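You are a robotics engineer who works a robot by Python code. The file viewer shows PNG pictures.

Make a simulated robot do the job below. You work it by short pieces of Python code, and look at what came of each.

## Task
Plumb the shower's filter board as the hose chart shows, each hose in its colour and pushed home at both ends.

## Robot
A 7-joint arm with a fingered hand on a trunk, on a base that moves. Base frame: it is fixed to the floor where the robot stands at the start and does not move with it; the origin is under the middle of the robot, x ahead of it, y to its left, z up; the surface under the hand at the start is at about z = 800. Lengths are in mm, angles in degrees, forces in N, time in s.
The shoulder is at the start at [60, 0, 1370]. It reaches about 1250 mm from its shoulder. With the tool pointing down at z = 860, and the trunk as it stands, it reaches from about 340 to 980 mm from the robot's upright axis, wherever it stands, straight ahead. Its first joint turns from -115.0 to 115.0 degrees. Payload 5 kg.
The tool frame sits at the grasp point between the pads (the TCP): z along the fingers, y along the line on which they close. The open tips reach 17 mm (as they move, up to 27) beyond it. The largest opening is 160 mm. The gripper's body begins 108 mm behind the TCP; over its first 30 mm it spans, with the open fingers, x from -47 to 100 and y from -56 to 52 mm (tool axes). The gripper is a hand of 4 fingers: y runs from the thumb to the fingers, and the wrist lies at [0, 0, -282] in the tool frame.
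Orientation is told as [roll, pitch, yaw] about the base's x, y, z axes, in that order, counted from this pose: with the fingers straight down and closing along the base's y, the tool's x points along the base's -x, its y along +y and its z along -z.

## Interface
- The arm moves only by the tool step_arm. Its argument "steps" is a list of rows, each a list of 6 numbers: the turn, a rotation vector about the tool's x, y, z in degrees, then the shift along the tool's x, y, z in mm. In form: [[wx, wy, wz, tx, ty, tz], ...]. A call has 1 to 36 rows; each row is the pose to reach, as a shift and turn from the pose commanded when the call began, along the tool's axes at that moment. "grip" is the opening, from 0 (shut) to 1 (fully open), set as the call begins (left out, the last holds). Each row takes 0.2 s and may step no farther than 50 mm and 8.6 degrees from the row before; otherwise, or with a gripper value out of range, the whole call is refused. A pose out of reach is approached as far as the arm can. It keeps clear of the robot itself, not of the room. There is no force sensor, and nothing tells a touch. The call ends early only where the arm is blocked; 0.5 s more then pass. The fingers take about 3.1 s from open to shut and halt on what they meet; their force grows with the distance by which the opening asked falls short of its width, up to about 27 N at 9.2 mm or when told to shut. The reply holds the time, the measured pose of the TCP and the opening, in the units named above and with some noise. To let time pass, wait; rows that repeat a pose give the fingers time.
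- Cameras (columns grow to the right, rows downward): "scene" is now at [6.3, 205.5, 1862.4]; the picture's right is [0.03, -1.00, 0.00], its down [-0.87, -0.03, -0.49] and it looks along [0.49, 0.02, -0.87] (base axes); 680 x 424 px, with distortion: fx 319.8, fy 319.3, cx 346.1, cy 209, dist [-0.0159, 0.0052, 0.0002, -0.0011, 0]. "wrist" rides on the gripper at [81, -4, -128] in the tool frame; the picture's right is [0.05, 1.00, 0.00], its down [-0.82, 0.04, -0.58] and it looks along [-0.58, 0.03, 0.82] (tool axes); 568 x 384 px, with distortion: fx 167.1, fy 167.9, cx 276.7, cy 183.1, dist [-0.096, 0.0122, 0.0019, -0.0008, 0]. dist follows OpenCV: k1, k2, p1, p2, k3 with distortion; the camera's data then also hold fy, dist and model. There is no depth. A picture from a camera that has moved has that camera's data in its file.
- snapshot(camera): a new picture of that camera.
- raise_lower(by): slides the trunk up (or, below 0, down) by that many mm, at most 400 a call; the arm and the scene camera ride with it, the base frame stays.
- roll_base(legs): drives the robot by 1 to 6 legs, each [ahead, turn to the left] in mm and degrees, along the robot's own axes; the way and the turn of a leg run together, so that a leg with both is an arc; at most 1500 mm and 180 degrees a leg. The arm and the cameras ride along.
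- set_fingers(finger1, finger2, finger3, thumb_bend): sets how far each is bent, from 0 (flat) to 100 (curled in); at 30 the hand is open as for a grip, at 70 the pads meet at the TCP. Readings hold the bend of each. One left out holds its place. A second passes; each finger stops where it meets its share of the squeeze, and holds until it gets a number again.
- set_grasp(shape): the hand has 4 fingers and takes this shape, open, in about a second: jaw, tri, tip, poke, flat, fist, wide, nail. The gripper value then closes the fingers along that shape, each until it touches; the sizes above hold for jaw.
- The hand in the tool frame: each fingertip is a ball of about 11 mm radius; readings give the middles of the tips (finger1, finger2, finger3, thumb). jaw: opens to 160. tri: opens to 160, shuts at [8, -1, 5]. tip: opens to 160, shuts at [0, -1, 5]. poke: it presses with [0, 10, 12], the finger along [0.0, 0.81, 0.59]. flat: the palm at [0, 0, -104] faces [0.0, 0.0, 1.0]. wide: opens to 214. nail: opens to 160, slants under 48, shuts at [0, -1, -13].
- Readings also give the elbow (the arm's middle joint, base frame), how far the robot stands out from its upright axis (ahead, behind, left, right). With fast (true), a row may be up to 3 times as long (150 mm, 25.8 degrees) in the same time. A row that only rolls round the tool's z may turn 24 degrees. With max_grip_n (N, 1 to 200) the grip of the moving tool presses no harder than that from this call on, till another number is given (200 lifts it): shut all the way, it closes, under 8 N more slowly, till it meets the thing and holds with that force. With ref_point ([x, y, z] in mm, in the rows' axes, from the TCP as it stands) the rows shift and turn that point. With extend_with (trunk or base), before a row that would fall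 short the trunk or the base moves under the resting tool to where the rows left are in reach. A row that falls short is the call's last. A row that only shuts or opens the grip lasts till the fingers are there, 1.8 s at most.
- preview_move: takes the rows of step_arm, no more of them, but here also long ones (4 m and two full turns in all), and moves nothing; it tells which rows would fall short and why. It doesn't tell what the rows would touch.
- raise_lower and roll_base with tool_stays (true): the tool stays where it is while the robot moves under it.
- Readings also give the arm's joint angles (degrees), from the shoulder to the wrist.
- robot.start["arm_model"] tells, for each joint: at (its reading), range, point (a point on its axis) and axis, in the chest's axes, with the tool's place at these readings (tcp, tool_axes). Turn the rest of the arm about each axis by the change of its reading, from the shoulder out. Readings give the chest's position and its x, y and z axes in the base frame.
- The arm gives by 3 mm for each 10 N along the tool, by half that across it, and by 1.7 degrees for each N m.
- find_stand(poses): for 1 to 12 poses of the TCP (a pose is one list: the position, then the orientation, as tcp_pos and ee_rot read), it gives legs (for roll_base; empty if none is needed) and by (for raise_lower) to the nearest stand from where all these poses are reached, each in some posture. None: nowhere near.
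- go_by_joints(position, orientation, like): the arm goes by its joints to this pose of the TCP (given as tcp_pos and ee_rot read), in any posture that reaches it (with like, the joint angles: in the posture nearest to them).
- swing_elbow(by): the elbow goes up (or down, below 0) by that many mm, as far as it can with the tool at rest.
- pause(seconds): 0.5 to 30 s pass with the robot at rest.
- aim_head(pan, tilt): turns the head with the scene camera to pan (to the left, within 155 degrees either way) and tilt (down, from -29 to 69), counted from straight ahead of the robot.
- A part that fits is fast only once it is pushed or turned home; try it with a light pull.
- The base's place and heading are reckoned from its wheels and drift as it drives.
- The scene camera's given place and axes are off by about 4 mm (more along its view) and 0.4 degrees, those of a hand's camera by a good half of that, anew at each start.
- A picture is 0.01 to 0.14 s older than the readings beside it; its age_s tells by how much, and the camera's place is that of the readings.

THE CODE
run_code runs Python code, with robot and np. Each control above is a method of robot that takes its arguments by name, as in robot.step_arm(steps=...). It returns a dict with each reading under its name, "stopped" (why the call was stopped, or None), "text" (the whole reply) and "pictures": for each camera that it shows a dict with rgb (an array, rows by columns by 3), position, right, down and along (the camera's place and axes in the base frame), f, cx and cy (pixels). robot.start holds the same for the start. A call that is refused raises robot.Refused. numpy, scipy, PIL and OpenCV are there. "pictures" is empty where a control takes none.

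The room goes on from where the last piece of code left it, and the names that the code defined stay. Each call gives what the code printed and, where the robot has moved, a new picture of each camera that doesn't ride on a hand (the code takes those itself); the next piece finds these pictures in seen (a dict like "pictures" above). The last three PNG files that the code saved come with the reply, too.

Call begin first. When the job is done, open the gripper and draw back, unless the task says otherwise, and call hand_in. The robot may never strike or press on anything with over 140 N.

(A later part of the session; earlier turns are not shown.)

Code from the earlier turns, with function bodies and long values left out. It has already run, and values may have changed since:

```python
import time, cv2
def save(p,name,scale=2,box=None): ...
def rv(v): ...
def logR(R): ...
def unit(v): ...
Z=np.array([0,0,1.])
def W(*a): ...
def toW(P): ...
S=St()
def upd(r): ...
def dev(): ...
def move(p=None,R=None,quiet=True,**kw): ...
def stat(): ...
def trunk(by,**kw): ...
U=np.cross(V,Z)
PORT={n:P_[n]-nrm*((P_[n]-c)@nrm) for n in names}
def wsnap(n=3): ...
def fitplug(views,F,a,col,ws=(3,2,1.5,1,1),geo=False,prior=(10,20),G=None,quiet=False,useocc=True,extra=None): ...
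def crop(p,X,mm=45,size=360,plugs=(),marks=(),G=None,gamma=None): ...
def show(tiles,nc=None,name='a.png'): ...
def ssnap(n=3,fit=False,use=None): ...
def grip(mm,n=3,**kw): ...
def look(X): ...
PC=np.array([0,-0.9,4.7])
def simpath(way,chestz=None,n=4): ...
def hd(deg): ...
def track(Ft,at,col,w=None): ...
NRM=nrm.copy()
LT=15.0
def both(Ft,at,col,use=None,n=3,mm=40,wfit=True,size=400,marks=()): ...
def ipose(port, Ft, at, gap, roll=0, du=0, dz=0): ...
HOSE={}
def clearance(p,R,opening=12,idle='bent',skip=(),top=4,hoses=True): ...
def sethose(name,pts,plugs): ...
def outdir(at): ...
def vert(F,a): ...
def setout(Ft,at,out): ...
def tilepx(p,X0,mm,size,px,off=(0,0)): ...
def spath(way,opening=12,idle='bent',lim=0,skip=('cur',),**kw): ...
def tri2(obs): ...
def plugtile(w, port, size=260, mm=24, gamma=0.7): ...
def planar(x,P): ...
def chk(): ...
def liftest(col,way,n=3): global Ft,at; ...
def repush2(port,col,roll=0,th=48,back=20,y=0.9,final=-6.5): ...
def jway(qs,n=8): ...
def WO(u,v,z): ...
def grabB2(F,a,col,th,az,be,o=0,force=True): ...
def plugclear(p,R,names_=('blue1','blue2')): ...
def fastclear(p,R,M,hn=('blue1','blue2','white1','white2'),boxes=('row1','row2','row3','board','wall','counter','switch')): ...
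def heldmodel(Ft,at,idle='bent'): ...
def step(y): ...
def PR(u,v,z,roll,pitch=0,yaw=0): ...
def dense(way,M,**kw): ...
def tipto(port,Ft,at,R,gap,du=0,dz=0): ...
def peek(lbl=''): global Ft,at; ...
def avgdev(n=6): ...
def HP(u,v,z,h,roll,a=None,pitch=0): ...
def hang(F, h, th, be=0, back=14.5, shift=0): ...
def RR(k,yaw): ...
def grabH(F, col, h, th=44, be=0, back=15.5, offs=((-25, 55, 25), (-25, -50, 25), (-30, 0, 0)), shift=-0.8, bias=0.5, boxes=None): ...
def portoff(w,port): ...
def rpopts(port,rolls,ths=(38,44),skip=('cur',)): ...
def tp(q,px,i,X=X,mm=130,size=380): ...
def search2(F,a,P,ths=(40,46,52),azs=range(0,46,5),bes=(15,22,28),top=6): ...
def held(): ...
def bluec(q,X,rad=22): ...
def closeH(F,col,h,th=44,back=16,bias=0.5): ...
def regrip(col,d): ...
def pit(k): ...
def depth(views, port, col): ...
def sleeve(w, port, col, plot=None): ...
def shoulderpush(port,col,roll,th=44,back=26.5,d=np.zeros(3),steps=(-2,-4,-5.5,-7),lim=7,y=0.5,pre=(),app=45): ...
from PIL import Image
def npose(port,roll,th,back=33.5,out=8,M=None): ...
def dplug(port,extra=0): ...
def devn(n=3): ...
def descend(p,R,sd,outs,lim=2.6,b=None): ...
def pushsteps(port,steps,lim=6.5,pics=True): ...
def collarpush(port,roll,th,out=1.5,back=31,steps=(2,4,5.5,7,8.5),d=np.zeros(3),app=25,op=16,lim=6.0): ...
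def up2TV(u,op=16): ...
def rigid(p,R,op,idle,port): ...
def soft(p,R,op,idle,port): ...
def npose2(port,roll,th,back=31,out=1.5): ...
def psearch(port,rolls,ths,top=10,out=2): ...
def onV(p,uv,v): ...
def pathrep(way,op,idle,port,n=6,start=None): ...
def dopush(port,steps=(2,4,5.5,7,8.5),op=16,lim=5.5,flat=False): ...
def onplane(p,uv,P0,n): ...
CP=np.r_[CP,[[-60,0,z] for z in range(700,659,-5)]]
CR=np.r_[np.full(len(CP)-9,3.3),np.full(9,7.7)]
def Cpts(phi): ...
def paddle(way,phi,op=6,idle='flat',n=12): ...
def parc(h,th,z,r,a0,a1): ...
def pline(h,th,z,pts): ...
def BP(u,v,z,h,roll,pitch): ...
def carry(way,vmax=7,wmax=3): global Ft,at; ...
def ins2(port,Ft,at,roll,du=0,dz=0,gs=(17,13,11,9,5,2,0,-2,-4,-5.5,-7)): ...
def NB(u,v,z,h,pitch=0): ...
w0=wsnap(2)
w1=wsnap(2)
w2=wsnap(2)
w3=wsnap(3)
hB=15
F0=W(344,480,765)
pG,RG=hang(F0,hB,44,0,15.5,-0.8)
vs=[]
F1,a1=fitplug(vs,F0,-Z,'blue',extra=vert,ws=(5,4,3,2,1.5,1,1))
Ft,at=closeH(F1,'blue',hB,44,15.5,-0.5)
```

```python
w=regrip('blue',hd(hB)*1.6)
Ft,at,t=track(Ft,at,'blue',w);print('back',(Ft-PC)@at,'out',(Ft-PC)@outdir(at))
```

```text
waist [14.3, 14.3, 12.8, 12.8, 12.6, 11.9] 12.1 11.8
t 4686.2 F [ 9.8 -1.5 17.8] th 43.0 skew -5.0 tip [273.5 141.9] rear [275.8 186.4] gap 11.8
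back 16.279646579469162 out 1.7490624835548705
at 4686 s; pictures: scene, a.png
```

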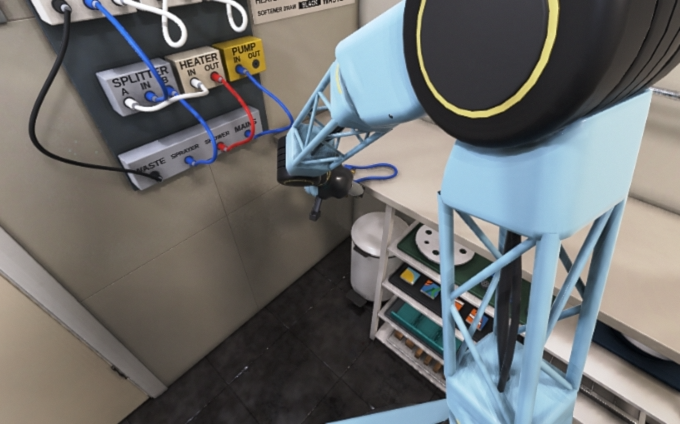

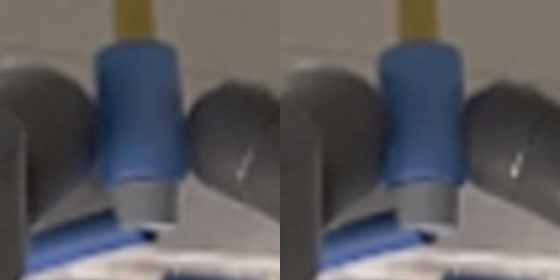

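```python
w=regrip('blue',hd(hB)*0.7+hd(hB+90)*1.0)
Ft,at,t=track(Ft,at,'blue',w);print('back',(Ft-PC)@at,'out',(Ft-PC)@outdir(at))
```

```text
waist [15.0, 14.3, 14.0, 13.2, 13.1, 12.4] 12.1 11.7
t 4700.4 F [12.1  0.2 16.5] th 43.2 skew -1.8 tip [276.2 140.3] rear [275.9 185.5] gap 11.7
back 16.81998388386035 out -0.6865839619159563
at 4700 s; pictures: scene, a.png
```

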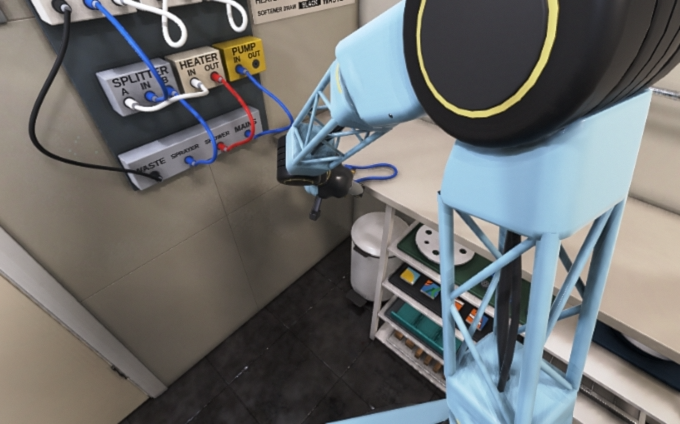

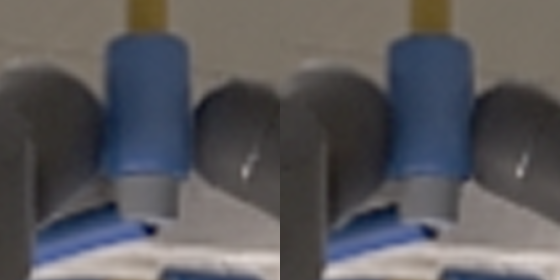

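```python
Ft0,at0=setout(Ft,at,0),at.copy();Ft,at=Ft0.copy(),at0.copy();Bt=Ft-31*at
b=toW(S.cp+S.cR@Bt);print(b,np.linalg.norm(logR(BP(0,0,0,195,90,-90)[1]@S.cR.T)))
W1=[BP(b[0],b[1],828,195,90,-88),BP(385,485,865,188,90,-60),BP(440,485,905,160,88,-30),BP(510,488,935,125,85,-8)]
W2=[BP(590,492,945,100,82,0),BP(560,440,945,100,80,0),BP(495,412,945,100,75,0),BP(432,440,945,100,65,0),BP(405,500,945,100,55,0)]
pathrep(W1+W2,12,'bent','SED_IN');simpath(W1+W2,804);simpath(W1+W2,950)
```

```text
[343.72 483.32 797.19] 1.9217491027079534
[340. 482. 817.] ('th/counter', 8) ('wrist/red', 109.6)
[377. 483. 857.] ('th/counter', 13) ('palm/red', 110.6)
[429. 488. 902.] ('th/counter', 47) ('cam/red', 142.0)
[503. 497. 937.] ('f3/counter', 81) ('cam/white2', 232.4)
[588. 503. 948.] ('wrist/bar', 75) ('th/red', 311.8)
[558. 451. 948.] ('wrist/bar', 59) ('th/red', 353.2)
[493. 423. 948.] ('wrist/bar', 64) ('th/red', 318.6)
[431. 451. 948.] ('f3/counter', 74) ('th/red', 254.5)
[404. 511. 948.] ('f3/counter', 62) ('th/red', 202.3)
[340. 482. 817.] [-20.   9.   1. 121. -58.  40.  11.] 0.0 elb [  50.   62. 1290.] wr [ 163.  427. 1029.]
[377. 483. 857.] [ -6.  14.   2. 100. -12.  58. -31.] 0.0 elb [  97.   86. 1278.] wr [ 314.  468. 1132.]
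[429. 488. 902.] [  7.  26.   2.  78.  15.  84. -23.] 0.0 elb [ 191.  127. 1236.] wr [ 506.  461. 1172.]
[503. 497. 937.] [18. 28.  1. 76. 39. 81. -4.] 0.0 elb [ 238.   97. 1226.] wr [ 613.  358. 1156.]
[588. 503. 948.] [23. 28.  1. 78. 49. 69.  8.] 0.0 elb [ 249.   78. 1226.] wr [ 644.  304. 1140.]
[558. 451. 948.] [26. 23.  1. 86. 50. 70.  6.] 0.0 elb [ 220.   49. 1248.] wr [ 620.  253. 1139.]
[493. 423. 948.] [26. 17.  1. 96. 51. 72.  6.] 0.0 elb [ 177.   27. 1270.] wr [ 572.  228. 1136.]
[431. 451. 948.] [22. 16.  1. 98. 53. 75. 14.] 0.0 elb [ 165.   35. 1273.] wr [ 541.  262. 1126.]
[404. 511. 948.] [17. 20.  2. 93. 56. 77. 24.] 0.0 elb [ 189.   69. 1257.] wr [ 544.  327. 1110.]
[340. 482. 817.] [-20.  22.   1. 127. -82.  34.  41.] 0.0 elb [  81.  160. 1398.] wr [ 163.  427. 1029.]
[377. 483. 857.] [ -4.  22.   6. 109. -18.  42. -24.] 0.0 elb [ 137.  133. 1398.] wr [ 314.  468. 1132.]
[429. 488. 902.] [ 10.  30.   6.  89.  13.  68. -26.] 0.0 elb [ 226.  143. 1359.] wr [ 506.  461. 1172.]
[503. 497. 937.] [ 22.  33.   6.  87.  39.  68. -13.] 0.0 elb [ 276.  104. 1346.] wr [ 613.  358. 1156.]
[588. 503. 948.] [27. 33.  6. 88. 52. 58. -4.] 0.0 elb [ 291.   83. 1343.] wr [ 644.  304. 1140.]
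[558. 451. 948.] [30. 29.  6. 96. 53. 59. -7.] 0.0 elb [ 269.   56. 1366.] wr [ 620.  253. 1140.]
[493. 423. 948.] [ 30.  24.   6. 105.  55.  61.  -7.] 0.0 elb [ 234.   39. 1390.] wr [ 572.  228. 1136.]
[431. 451. 948.] [ 26.  23.   7. 107.  56.  64.   1.] 0.0 elb [ 224.   53. 1391.] wr [ 541.  262. 1126.]
[404. 511. 948.] [ 22.  28.   7. 102.  58.  67.  11.] 0.0 elb [ 245.   88. 1370.] wr [ 544.  327. 1110.]
at 4700 s; pictures: none, as the robot has not moved
```

```python
def carry(way,vmax=7,wmax=3,X=None):
    T=[]
    try:
        for p_,R_ in way:
            spath([(p_,R_)],vmax=vmax,wmax=wmax,hold=1);chk();w=wsnap(2);track(Ft0,at0,'blue',w);T.append(cv2.resize(w['rgb'][20:330,110:450],(340,310)))
    finally:
        X=S.cp-Z*70;look(X);s=ssnap(2);show(T,5,'a.png');Image.fromarray(crop(s,X,220,700,gamma=0.8)).save('b.png');stat()
    return s
s=carry(W1)
```

```text
t 4702.1 F [11.2  0.2 18.5] th 45.6 skew -1.7 tip [276.2 140.2] rear [275.8 185.2] gap 11.7
t 4704.9 F [13.5  0.2 13. ] th 43.5 skew -1.9 tip [276.2 140.1] rear [276.1 186.5] gap 11.7
t 4708.3 F [12.7  0.2 15.3] th 44.3 skew -1.7 tip [276.2 140. ] rear [275.9 185.8] gap 11.7
t 4712.1 F [13.4  0.2 13.5] th 43.5 skew -2.0 tip [276.2 140.1] rear [276.  186.3] gap 11.7
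t 4713.3 cmdW [503.19 496.76 936.75] dev [ 1.   -1.25 -0.15] [-0.04 -0.21  0.17] q [18. 28.  1. 76. 39. 81. -4.] elbW [ 237.   94. 1226.] chest 804.1 open 12.1
at 4713 s; pictures: scene, a.png, b.png
```

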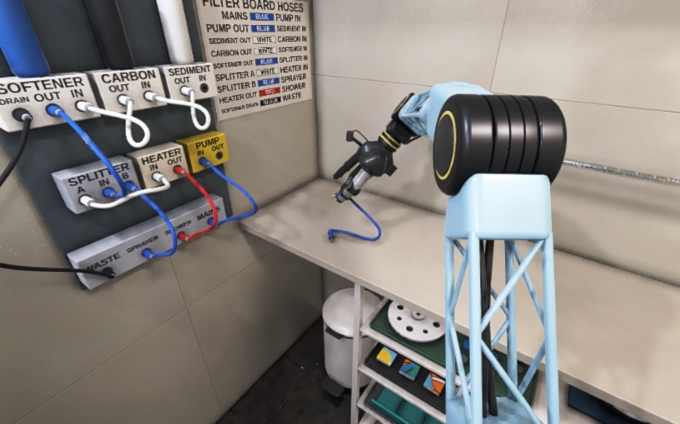

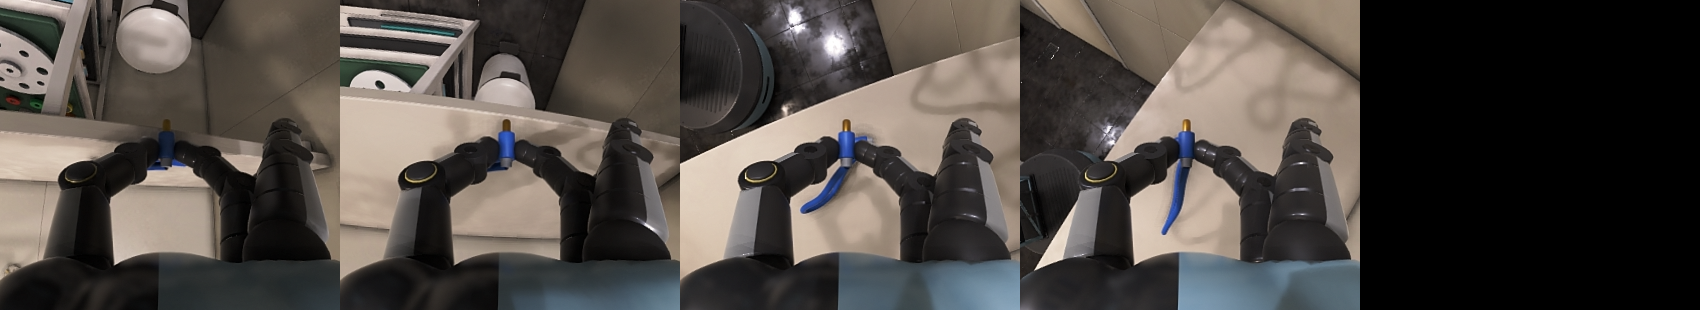

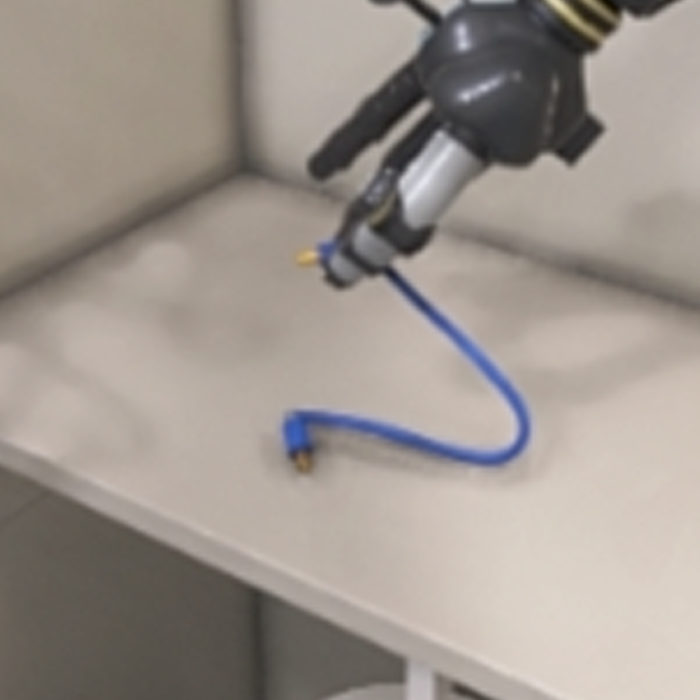

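```python
X=S.cp-Z*70;Bp=toW(onplane(s,tilepx(s,X,220,700,(296,415)),Z*822,Z));print(Bp)
bu,bv=Bp[0]+25,Bp[1]-15
W2=[BP(bu+70,bv-60,962,105,82,0)]+[BP(bu+90*np.cos(np.radians(a_)),bv-10+90*np.sin(np.radians(a_)),962,100,r_,0) for a_,r_ in ((-80,76),(-120,68),(-155,60),(-185,52))]
pathrep(W2,12,'bent','SED_IN');s=carry(W2,vmax=6)
```

```text
[478.14 521.36 822.  ]
[570. 457. 965.] ('wrist/bar', 57) ('th/red', 312.9)
[517. 418. 965.] ('wrist/bar', 59) ('th/red', 340.0)
[457. 429. 965.] ('wrist/bar', 85) ('th/red', 287.5)
[421. 469. 965.] ('f3/counter', 85) ('th/red', 237.2)
[413. 515. 965.] ('f3/counter', 75) ('th/red', 209.3)
t 4716.7 F [13.6  0.2 13.1] th 44.2 skew -2.0 tip [276.1 140. ] rear [276.  186.4] gap 11.7
t 4720.8 F [12.8  0.2 15.2] th 44.8 skew -2.1 tip [276.1 139.9] rear [276.  185.8] gap 11.7
t 4724.5 F [12.8  0.3 15.3] th 44.9 skew -2.1 tip [276.2 139.9] rear [276.2 185.8] gap 11.7
t 4728.3 F [12.   0.  16.9] th 44.4 skew -2.1 tip [275.9 140.1] rear [275.9 185.4] gap 11.7
t 4730.7 F [12.1  0.1 16.7] th 44.3 skew -2.3 tip [276.  140.1] rear [276.1 185.5] gap 11.7
t 4732.9 cmdW [412.92 515.   965.05] dev [ 0.55 -0.06  0.55] [-0.08 -0.08  0.23] q [19. 22.  3. 90. 56. 81. 28.] elbW [ 203.   70. 1252.] chest 804.2 open 12.1
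at 4733 s; pictures: scene, a.png, b.png
```

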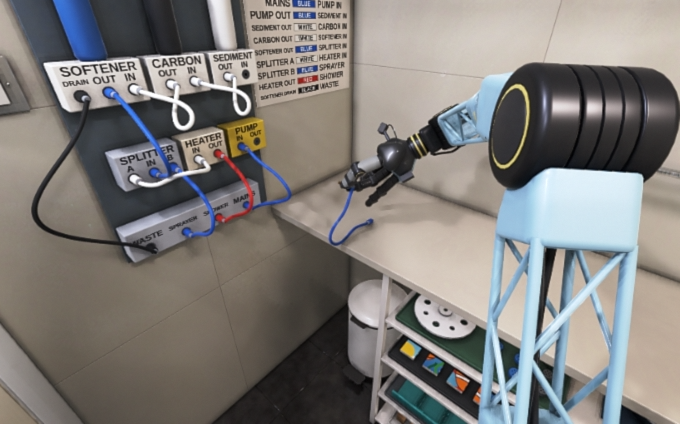

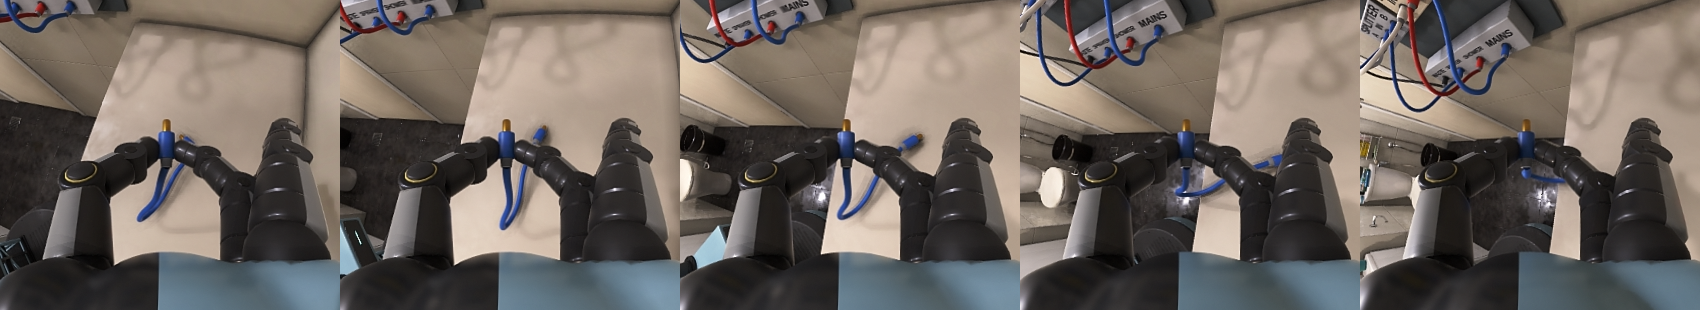

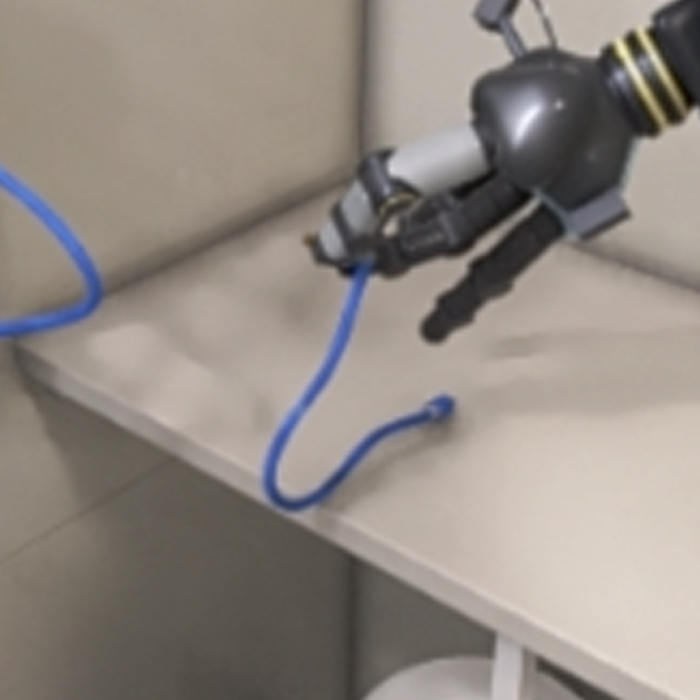

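```python
s=carry([BP(415,545,965,100,48,0),BP(425,555,1000,98,40,0),BP(435,560,1060,95,25,0)],vmax=5)
upd(robot.pause(seconds=2));trunk(150,tool_stays=True);chk();X=S.cp-Z*100;look(X);s=ssnap(3);w=wsnap(3)
Image.fromarray(crop(s,X,200,700,gamma=0.8)).save('b.png');save(w,'c.png',2)
```

```text
t 4735.8 F [12.5  0.1 15.8] th 44.1 skew -2.3 tip [276. 140.] rear [276.1 185.6] gap 11.7
t 4738.4 F [12.5  0.1 15.8] th 43.9 skew -2.0 tip [276. 140.] rear [275.9 185.5] gap 11.7
t 4742.9 F [12.5  0.2 15.2] th 47.3 skew -2.4 tip [276.  139.9] rear [276.1 186.3] gap 11.7
t 4745.0 cmdW [ 436.62  570.91 1062.12] dev [ 0.15 -0.13  0.48] [0.06 0.05 0.08] q [20. 31.  5. 72. 68. 94. 58.] elbW [ 259.  107. 1208.] chest 801.8 open 12.4
at 4751 s; pictures: scene, a.png, b.png, c.png
```

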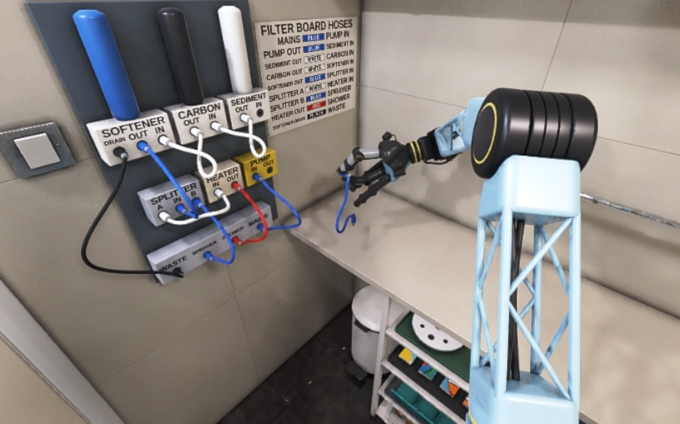

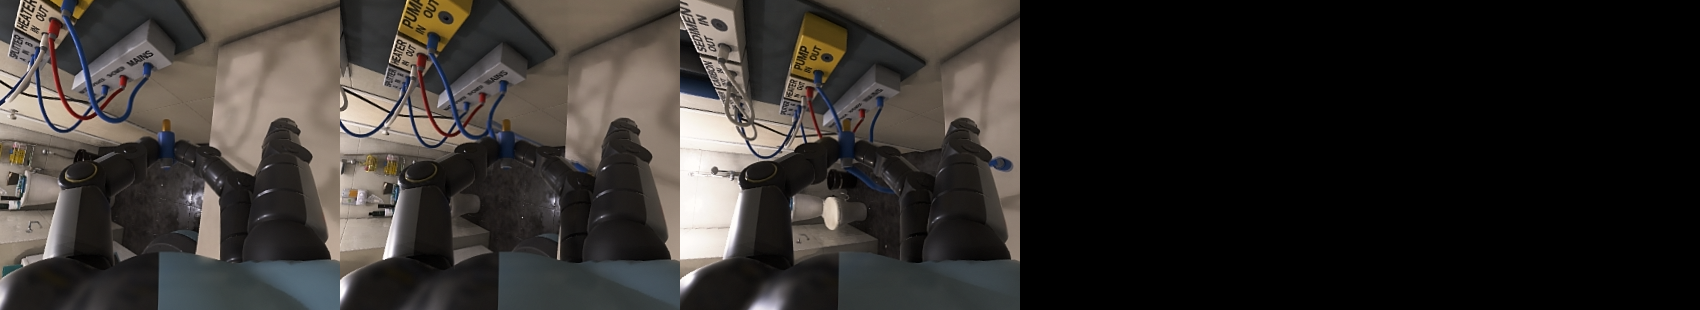

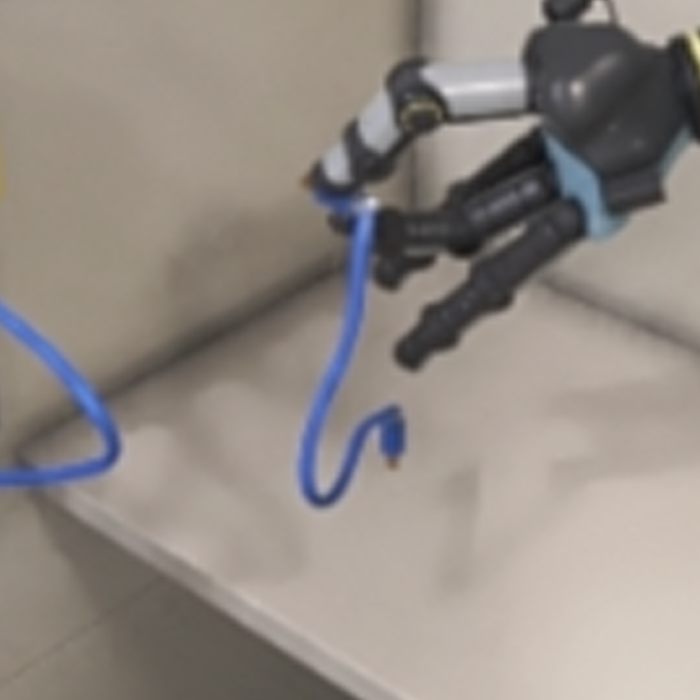

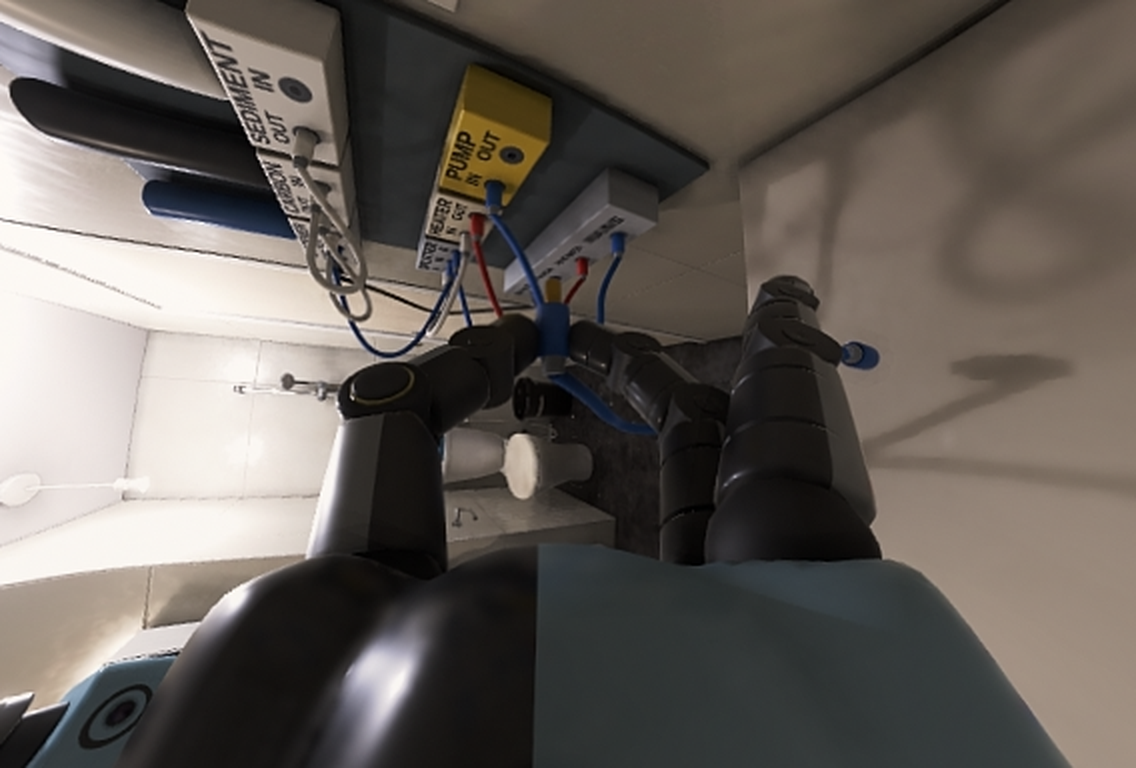

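```python
A_=S.cp+S.cR@Bt;B=tri2([(w,(423,176)),(s,tilepx(s,X,200,700,(393,412)))]);d=toW(B-A_);print(toW(A_).round(),d.round(1),'phi',np.degrees(np.arctan2(-d[1],-d[0]))%360)
# h2 loop: plane through its two balls
T1,T2=PORT['MAINS']-NRM*32.5,PORT['PUMP_IN']-NRM*32.5
for ph in (290,300,310,320,330):
    n=unit(np.cross(T2-T1,hd(ph)));P_=onplane(s,(300,224),T1,n);print(ph,toW(P_).round(),np.linalg.norm(P_-(T1+T2)/2).round())
```

```text
[ 435.  560. 1060.] [  54.1   22.8 -174.2] phi 202.84773682402775
290 [299. 619. 935.] 123.0
300 [312. 636. 919.] 118.0
310 [324. 650. 905.] 119.0
320 [335. 664. 892.] 124.0
330 [346. 678. 879.] 132.0
at 4751 s; pictures: none, as the robot has not moved
```

```python
spath([BP(435,560,1005,95,25,0)],vmax=5,hold=3);spath([BP(432,586,1005,95,25,0)],vmax=1.5,hold=10);spath([BP(432,586,1065,95,25,0)],vmax=4,hold=15);chk()
X=S.cp-Z*100;s=ssnap(3);w=wsnap(3)
Image.fromarray(crop(s,X,200,700,gamma=0.8)).save('b.png');save(w,'c.png',2)
```

```text
at 4767 s; pictures: scene, b.png, c.png
```

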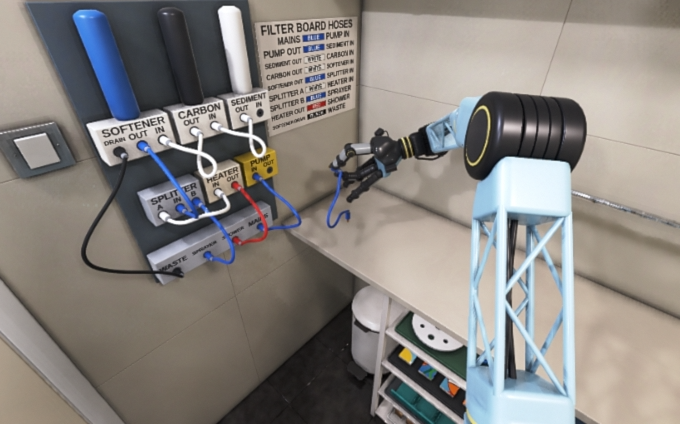

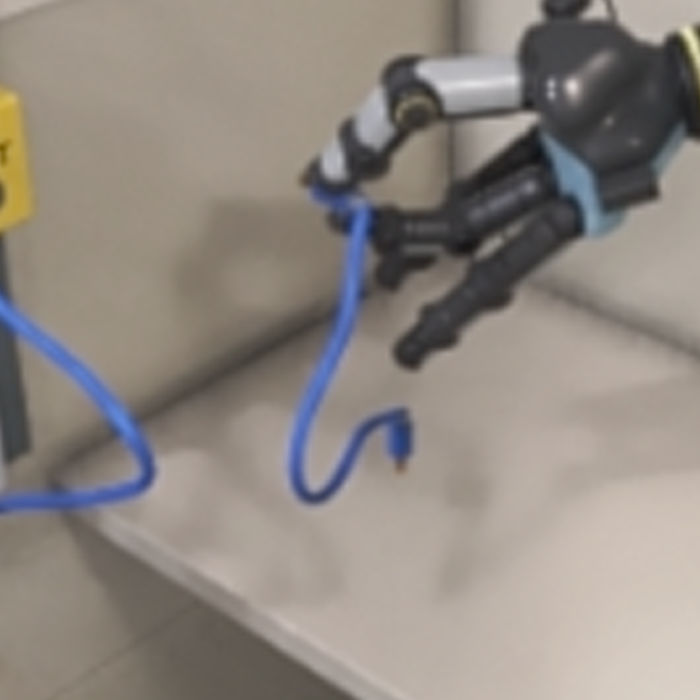

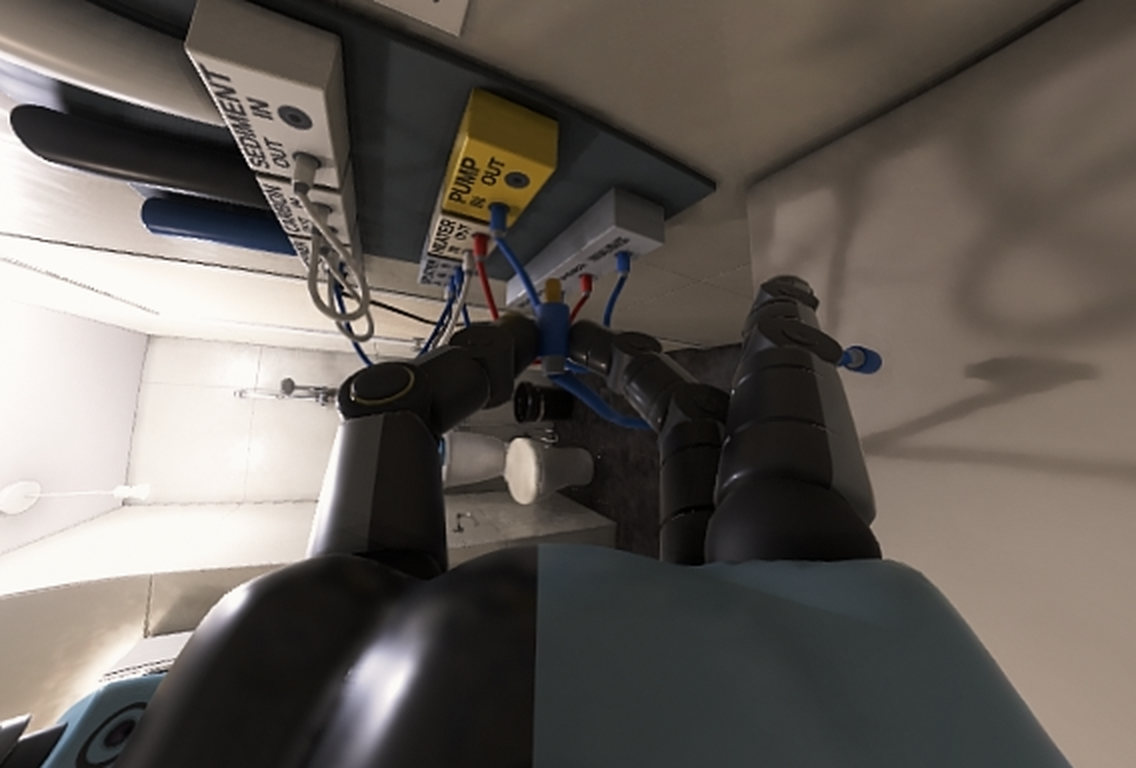

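```python
A_=S.cp+S.cR@Bt;B=tri2([(w,(424.5,177.5)),(s,tilepx(s,X,200,700,(401,413)))]);d=toW(B-A_);print(toW(A_).round(),d.round(1),'phi',np.degrees(np.arctan2(-d[1],-d[0]))%360)
def loop(T1,T2,ph,out=120):
    m=(T1+T2)/2;e=unit(T2-T1);o=unit(hd(ph)-(hd(ph)@e)*e);L=np.linalg.norm(T2-T1)/2
    return [m+e*L*f+o*out*k for f,k in ((-1,0),(-0.75,0.42),(-0.45,0.85),(0,1),(0.45,0.85),(0.75,0.42),(1,0))]
sethose('blue3',loop(T1,T2,305),[(PORT['MAINS'],NRM),(PORT['PUMP_IN'],NRM)])
TB=PORT['SED_IN']-NRM*32.5
def Cp2(phi): return np.c_[TB[0]+CP[:,0]*hd(phi)[0],TB[1]+CP[:,0]*hd(phi)[1],CP[:,2]+TB[2]-880]
for phi in (180,192,203):
    P_=Cp2(phi);HOSE['cur']=(P_[:-9],CR[:-9]);Fh=P_[-10]-31*Z
    for h in (125,140,155):
        p_,R_=hang(Fh,h,44,0,15.5,-0.8);print(phi,h,clearance(p_,R_,30,'both',top=4))
HOSE.pop('cur')
for roll in (0,10,25): print(roll,clearance(*ipose('SED_IN',Ft,at,-5,roll),12,'bent',top=4),clearance(*ipose('SED_IN',Ft,at,0,roll),27,'flat',top=4))
```

```text
[ 432.  586. 1065.] [  56.    20.5 -173.4] phi 200.1283851432359
180 125 [('f1/blue3', -9), ('f3/blue3', 7), ('f2/cur', 10), ('th/cur', 14)]
180 140 [('f1/blue3', -1), ('f2/cur', 13), ('th/cur', 14), ('f3/blue3', 16)]
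180 155 [('th/cur', 14), ('f2/cur', 15), ('f1/blue3', 19), ('f3/blue3', 24)]
192 125 [('f1/blue3', -13), ('f3/blue3', 1), ('f3/cur', 3), ('f2/cur', 8)]
192 140 [('f1/blue3', -4), ('f3/blue3', 11), ('f2/cur', 11), ('th/cur', 14)]
192 155 [('th/wall', 13), ('f2/cur', 13), ('th/cur', 14), ('f1/blue3', 16)]
203 125 [('f1/blue3', -11), ('f3/cur', -10), ('f3/blue3', -4), ('f2/cur', 5)]
203 140 [('f1/blue3', -4), ('f3/blue3', 7), ('f2/cur', 9), ('f3/cur', 9)]
203 155 [('th/wall', 2), ('f2/cur', 12), ('th/cur', 14), ('f1/blue3', 15)]
0 [('th/row1', -1), ('f2/row1', 0), ('f1/row2', 11), ('th/cans', 18)] [('f1/row2', 3), ('th/row1', 4), ('f2/row1', 6), ('th/cans', 19)]
10 [('th/row1', -1), ('f2/row1', 0), ('th/cans', 17), ('f1/row2', 17)] [('th/row1', 4), ('f2/row1', 6), ('f1/row2', 16), ('th/cans', 18)]
25 [('th/row1', -1), ('f2/row1', 0), ('th/cans', 17), ('th/white2', 25)] [('th/row1', 4), ('f2/row1', 6), ('th/cans', 19), ('th/white2', 25)]
at 4767 s; pictures: none, as the robot has not moved
```

```python
rl=12
spath([BP(430,590,1140,93,20,0)],vmax=8,hold=0);trunk(130,tool_stays=True);chk()
way=[BP(400,625,1220,91,14,0),ipose('SED_IN',Ft,at,60,rl,25),ipose('SED_IN',Ft,at,40,rl),ipose('SED_IN',Ft,at,LT+10,rl)];pathrep(way,12,'bent','SED_IN')
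look(WO(320,720,1130));spath(way,vmax=6,wmax=3,hold=5);chk();stat()
Ft1,at1,t=both(Ft,at,'blue',size=450,marks=[PORT['SED_IN']],use=['PUMP_OUT','SED_IN']);show(t+[crop(S.s,WO(320,720,1130),170,450,gamma=0.8)])
portoff(wsnap(4),'SED_IN');print(toW(dev()[0]))
```

```text
[ 403.  636. 1222.] ('wrist/backwall', 114) ('f3/blue3', 124.4)
[ 341.  683. 1221.] ('f1/row2', 63) ('th/white2', 68.9)
[ 316.  703. 1222.] ('f1/row2', 38) ('th/white2', 38.3)
[ 316.  718. 1222.] ('f1/row2', 27) ('th/white2', 32.9)
t 4783.0 cmdW [ 316.15  718.13 1221.55] dev [ 0.01 -0.23 -1.15] [ 0.11 -0.11 -0.15] q [10. 36. 11. 84. 80. 75. 54.] elbW [ 254.  174. 1458.] chest 1081.6 open 12.4
t 4783.0 ports 2 1 xw [ 0.43  0.02  0.01 -0.    0.04  0.01] F [13.1  0.9 14.7] th 44.1 skew -3.3 back 16.2 out -2.4 open 12.4
SED_IN [-0.1  0.   0.6] rms 0.15 ell 0.05 rad 11.1 view [-0.85  0.48 -0.21]
[ 0.01 -0.23 -1.15]
at 4786 s; pictures: scene, a.png
```

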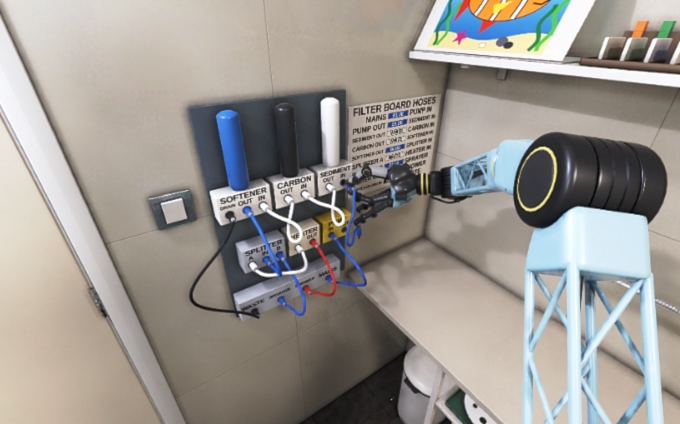

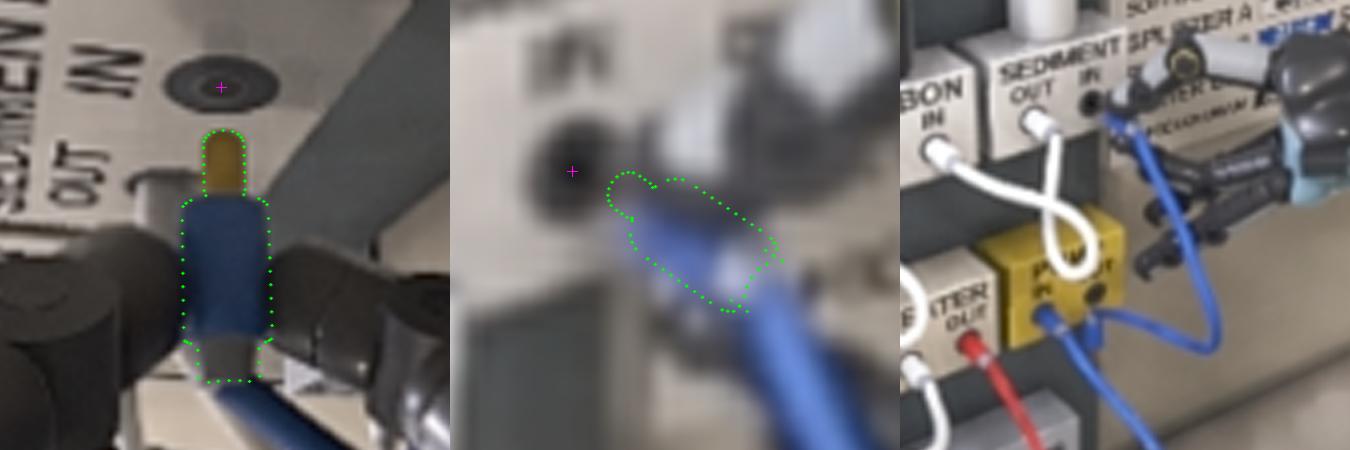

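```python
T=[];Xc=WO(330,720,1130)
for g_,du in ((55,0),(55,75),(21,75),(21,35),(21,0)):
    spath([ipose('SED_IN',Ft,at,g_,rl,du)],vmax=5,hold=4,lim=3);chk();s=ssnap(2);T.append(crop(s,Xc,170,450,gamma=0.8))
w=wsnap(3);T.append(cv2.resize(w['rgb'][:,184:],(450,450)));show(T,3)
```

```text
at 4805 s; pictures: scene, a.png
```

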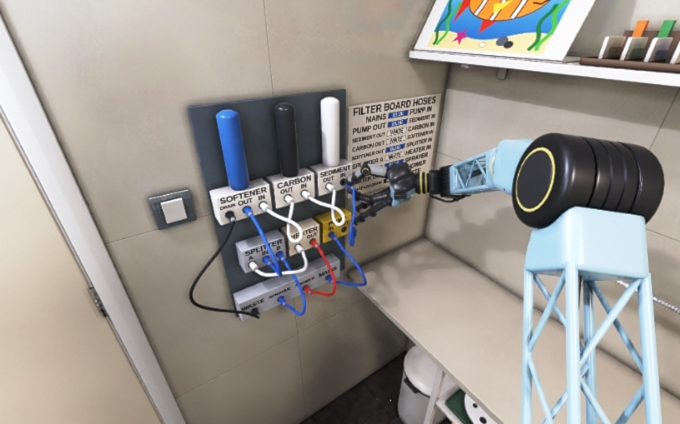

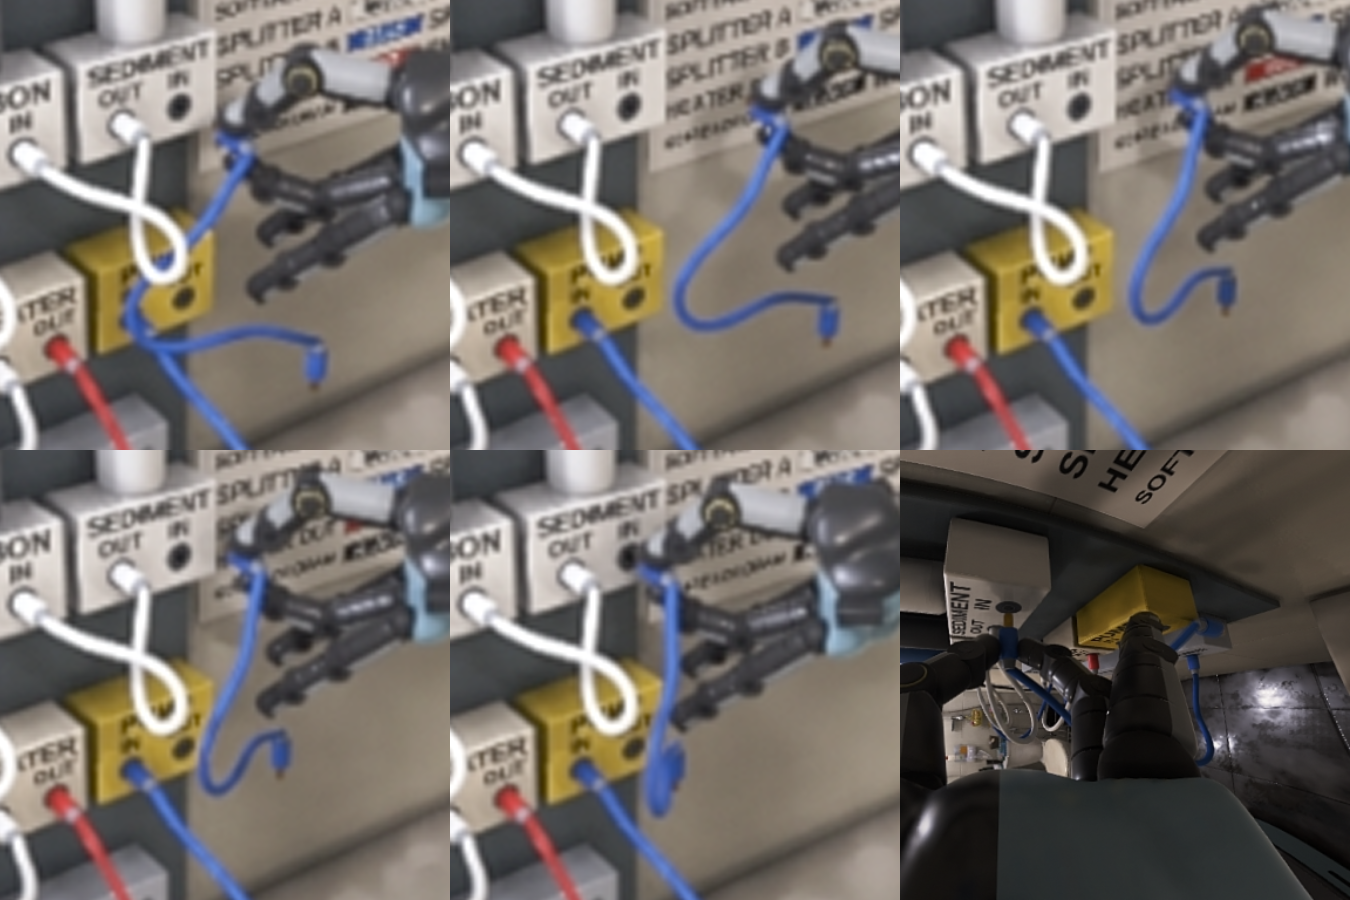

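```python
Ft,at=setout((Ft1+Ft0)/2,unit(at1+at0),-0.6),unit(at1+at0)
ins2('SED_IN',Ft,at,rl,du=0,dz=0.8)
s=ssnap(2);Image.fromarray(crop(s,Xc,170,600,gamma=0.8)).save('b.png')
```

```text
[(17, 0.5), (13, 0.6), (11, 2.2), (9, 3.4)] 12.3 [ 1.4 -1.  -0.2] [ 0.1 -0.   0. ]
Traceback (most recent call last):
  File "code432", line 2, in <module>
    ins2('SED_IN',Ft,at,rl,du=0,dz=0.8)
    ~~~~^^^^^^^^^^^^^^^^^^^^^^^^^^^^^^^
  File "code408", line 11, in ins2
    if g_>=9 and lag>2.8: move(*ipose(port,Ft,at,19,roll,du,dz),vmax=3);raise Halt('not in')
                                                                        ^^^^^^^^^^^^^^^^^^^^
Halt: not in
at 4815 s; pictures: scene, a.png
```

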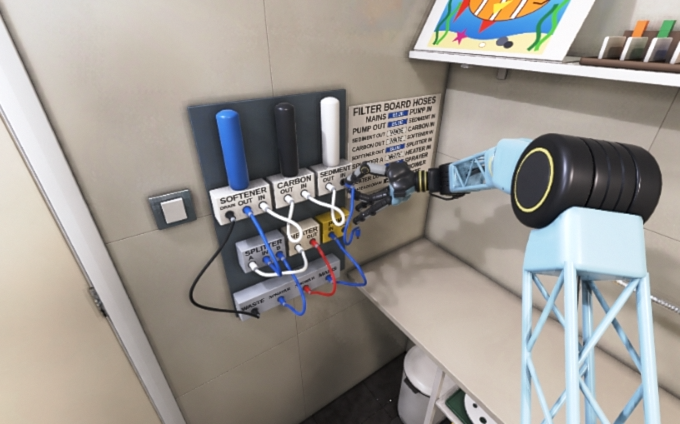

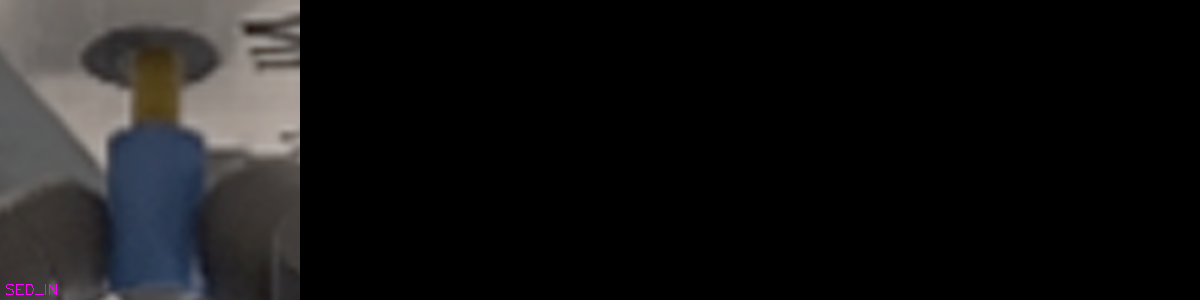

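```python
track(Ft,at,'blue')
ins2('SED_IN',Ft,at,rl,du=-2.3,dz=0)
s=ssnap(2);Image.fromarray(crop(s,Xc,170,600,gamma=0.8)).save('b.png')
```

```text
t 4814.6 F [12.6  0.4 15. ] th 41.2 skew -3.3 tip [276.  140.6] rear [277.1 185.8] gap 10.9
[(17, -0.1), (13, 0.1), (11, -0.7), (9, 0.5), (5, 1.4), (2, 3.0), (0, 3.3), (-2, 4.6), (-4, 2.9), (-5.5, 4.1), (-7, 5.4)] 12.6 [ 2.  -6.1  0.1] [ 0.1 -0.2  0.2]
at 4825 s; pictures: scene, a.png, b.png
```

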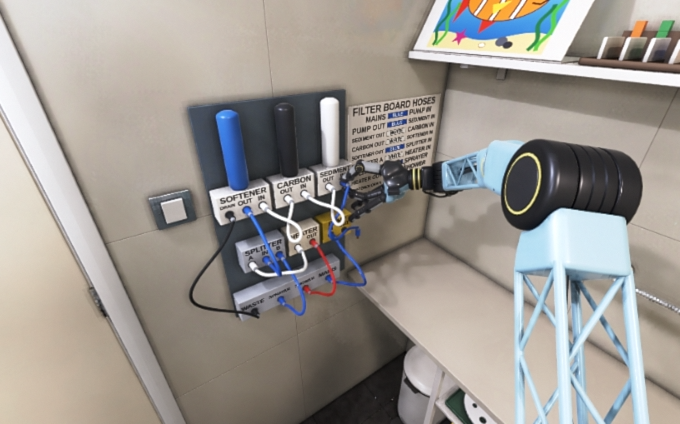

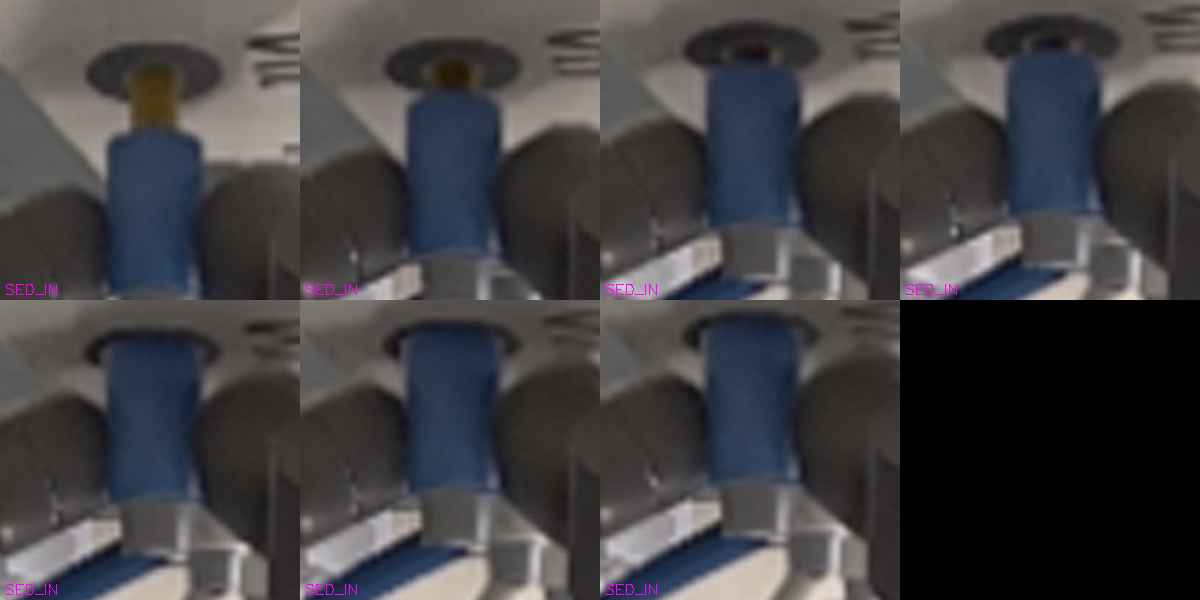

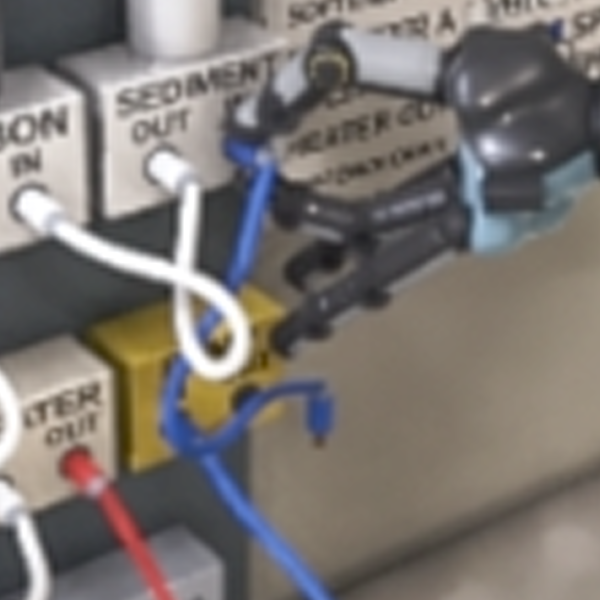

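```python
move(*ipose('SED_IN',Ft,at,-2,rl,-2.3),vmax=3);grip(27,5,max_grip_n=200)
p_,R_=S.cp.copy(),S.cR.copy();sd=rv(-NRM*rl)@U
spath([(p_-NRM*3+sd*3,R_),(p_-NRM*8+sd*35,R_),(p_-NRM*30+sd*80+Z*10,R_)],27,'flat',vmax=5,lim=0,hold=3)
EMPTY=['PUMP_OUT'];w=wsnap(4);w_in=w
spath([(WO(470,640,1150),R_)],27,'flat',vmax=12,lim=4,hold=3);trunk(-120,tool_stays=True);look(WO(350,730,1050))
w=wsnap(4);s=ssnap(4);Xh=WO(372,735,1030)
show([plugtile(w_in,'SED_IN',400),crop(w,Xh,60,400,gamma=0.7),crop(s,Xh,60,400,gamma=0.7)]);stat()
```

```text
t 4840.2 cmdW [ 471.7   648.86 1150.  ] dev [ 1.42 -1.09  0.8 ] [-0.01 -0.1   0.01] q [18. 42.  7. 67. 75. 89. 64.] elbW [ 313.  151. 1305.] chest 964.1 open 28.4
at 4840 s; pictures: scene, a.png
```

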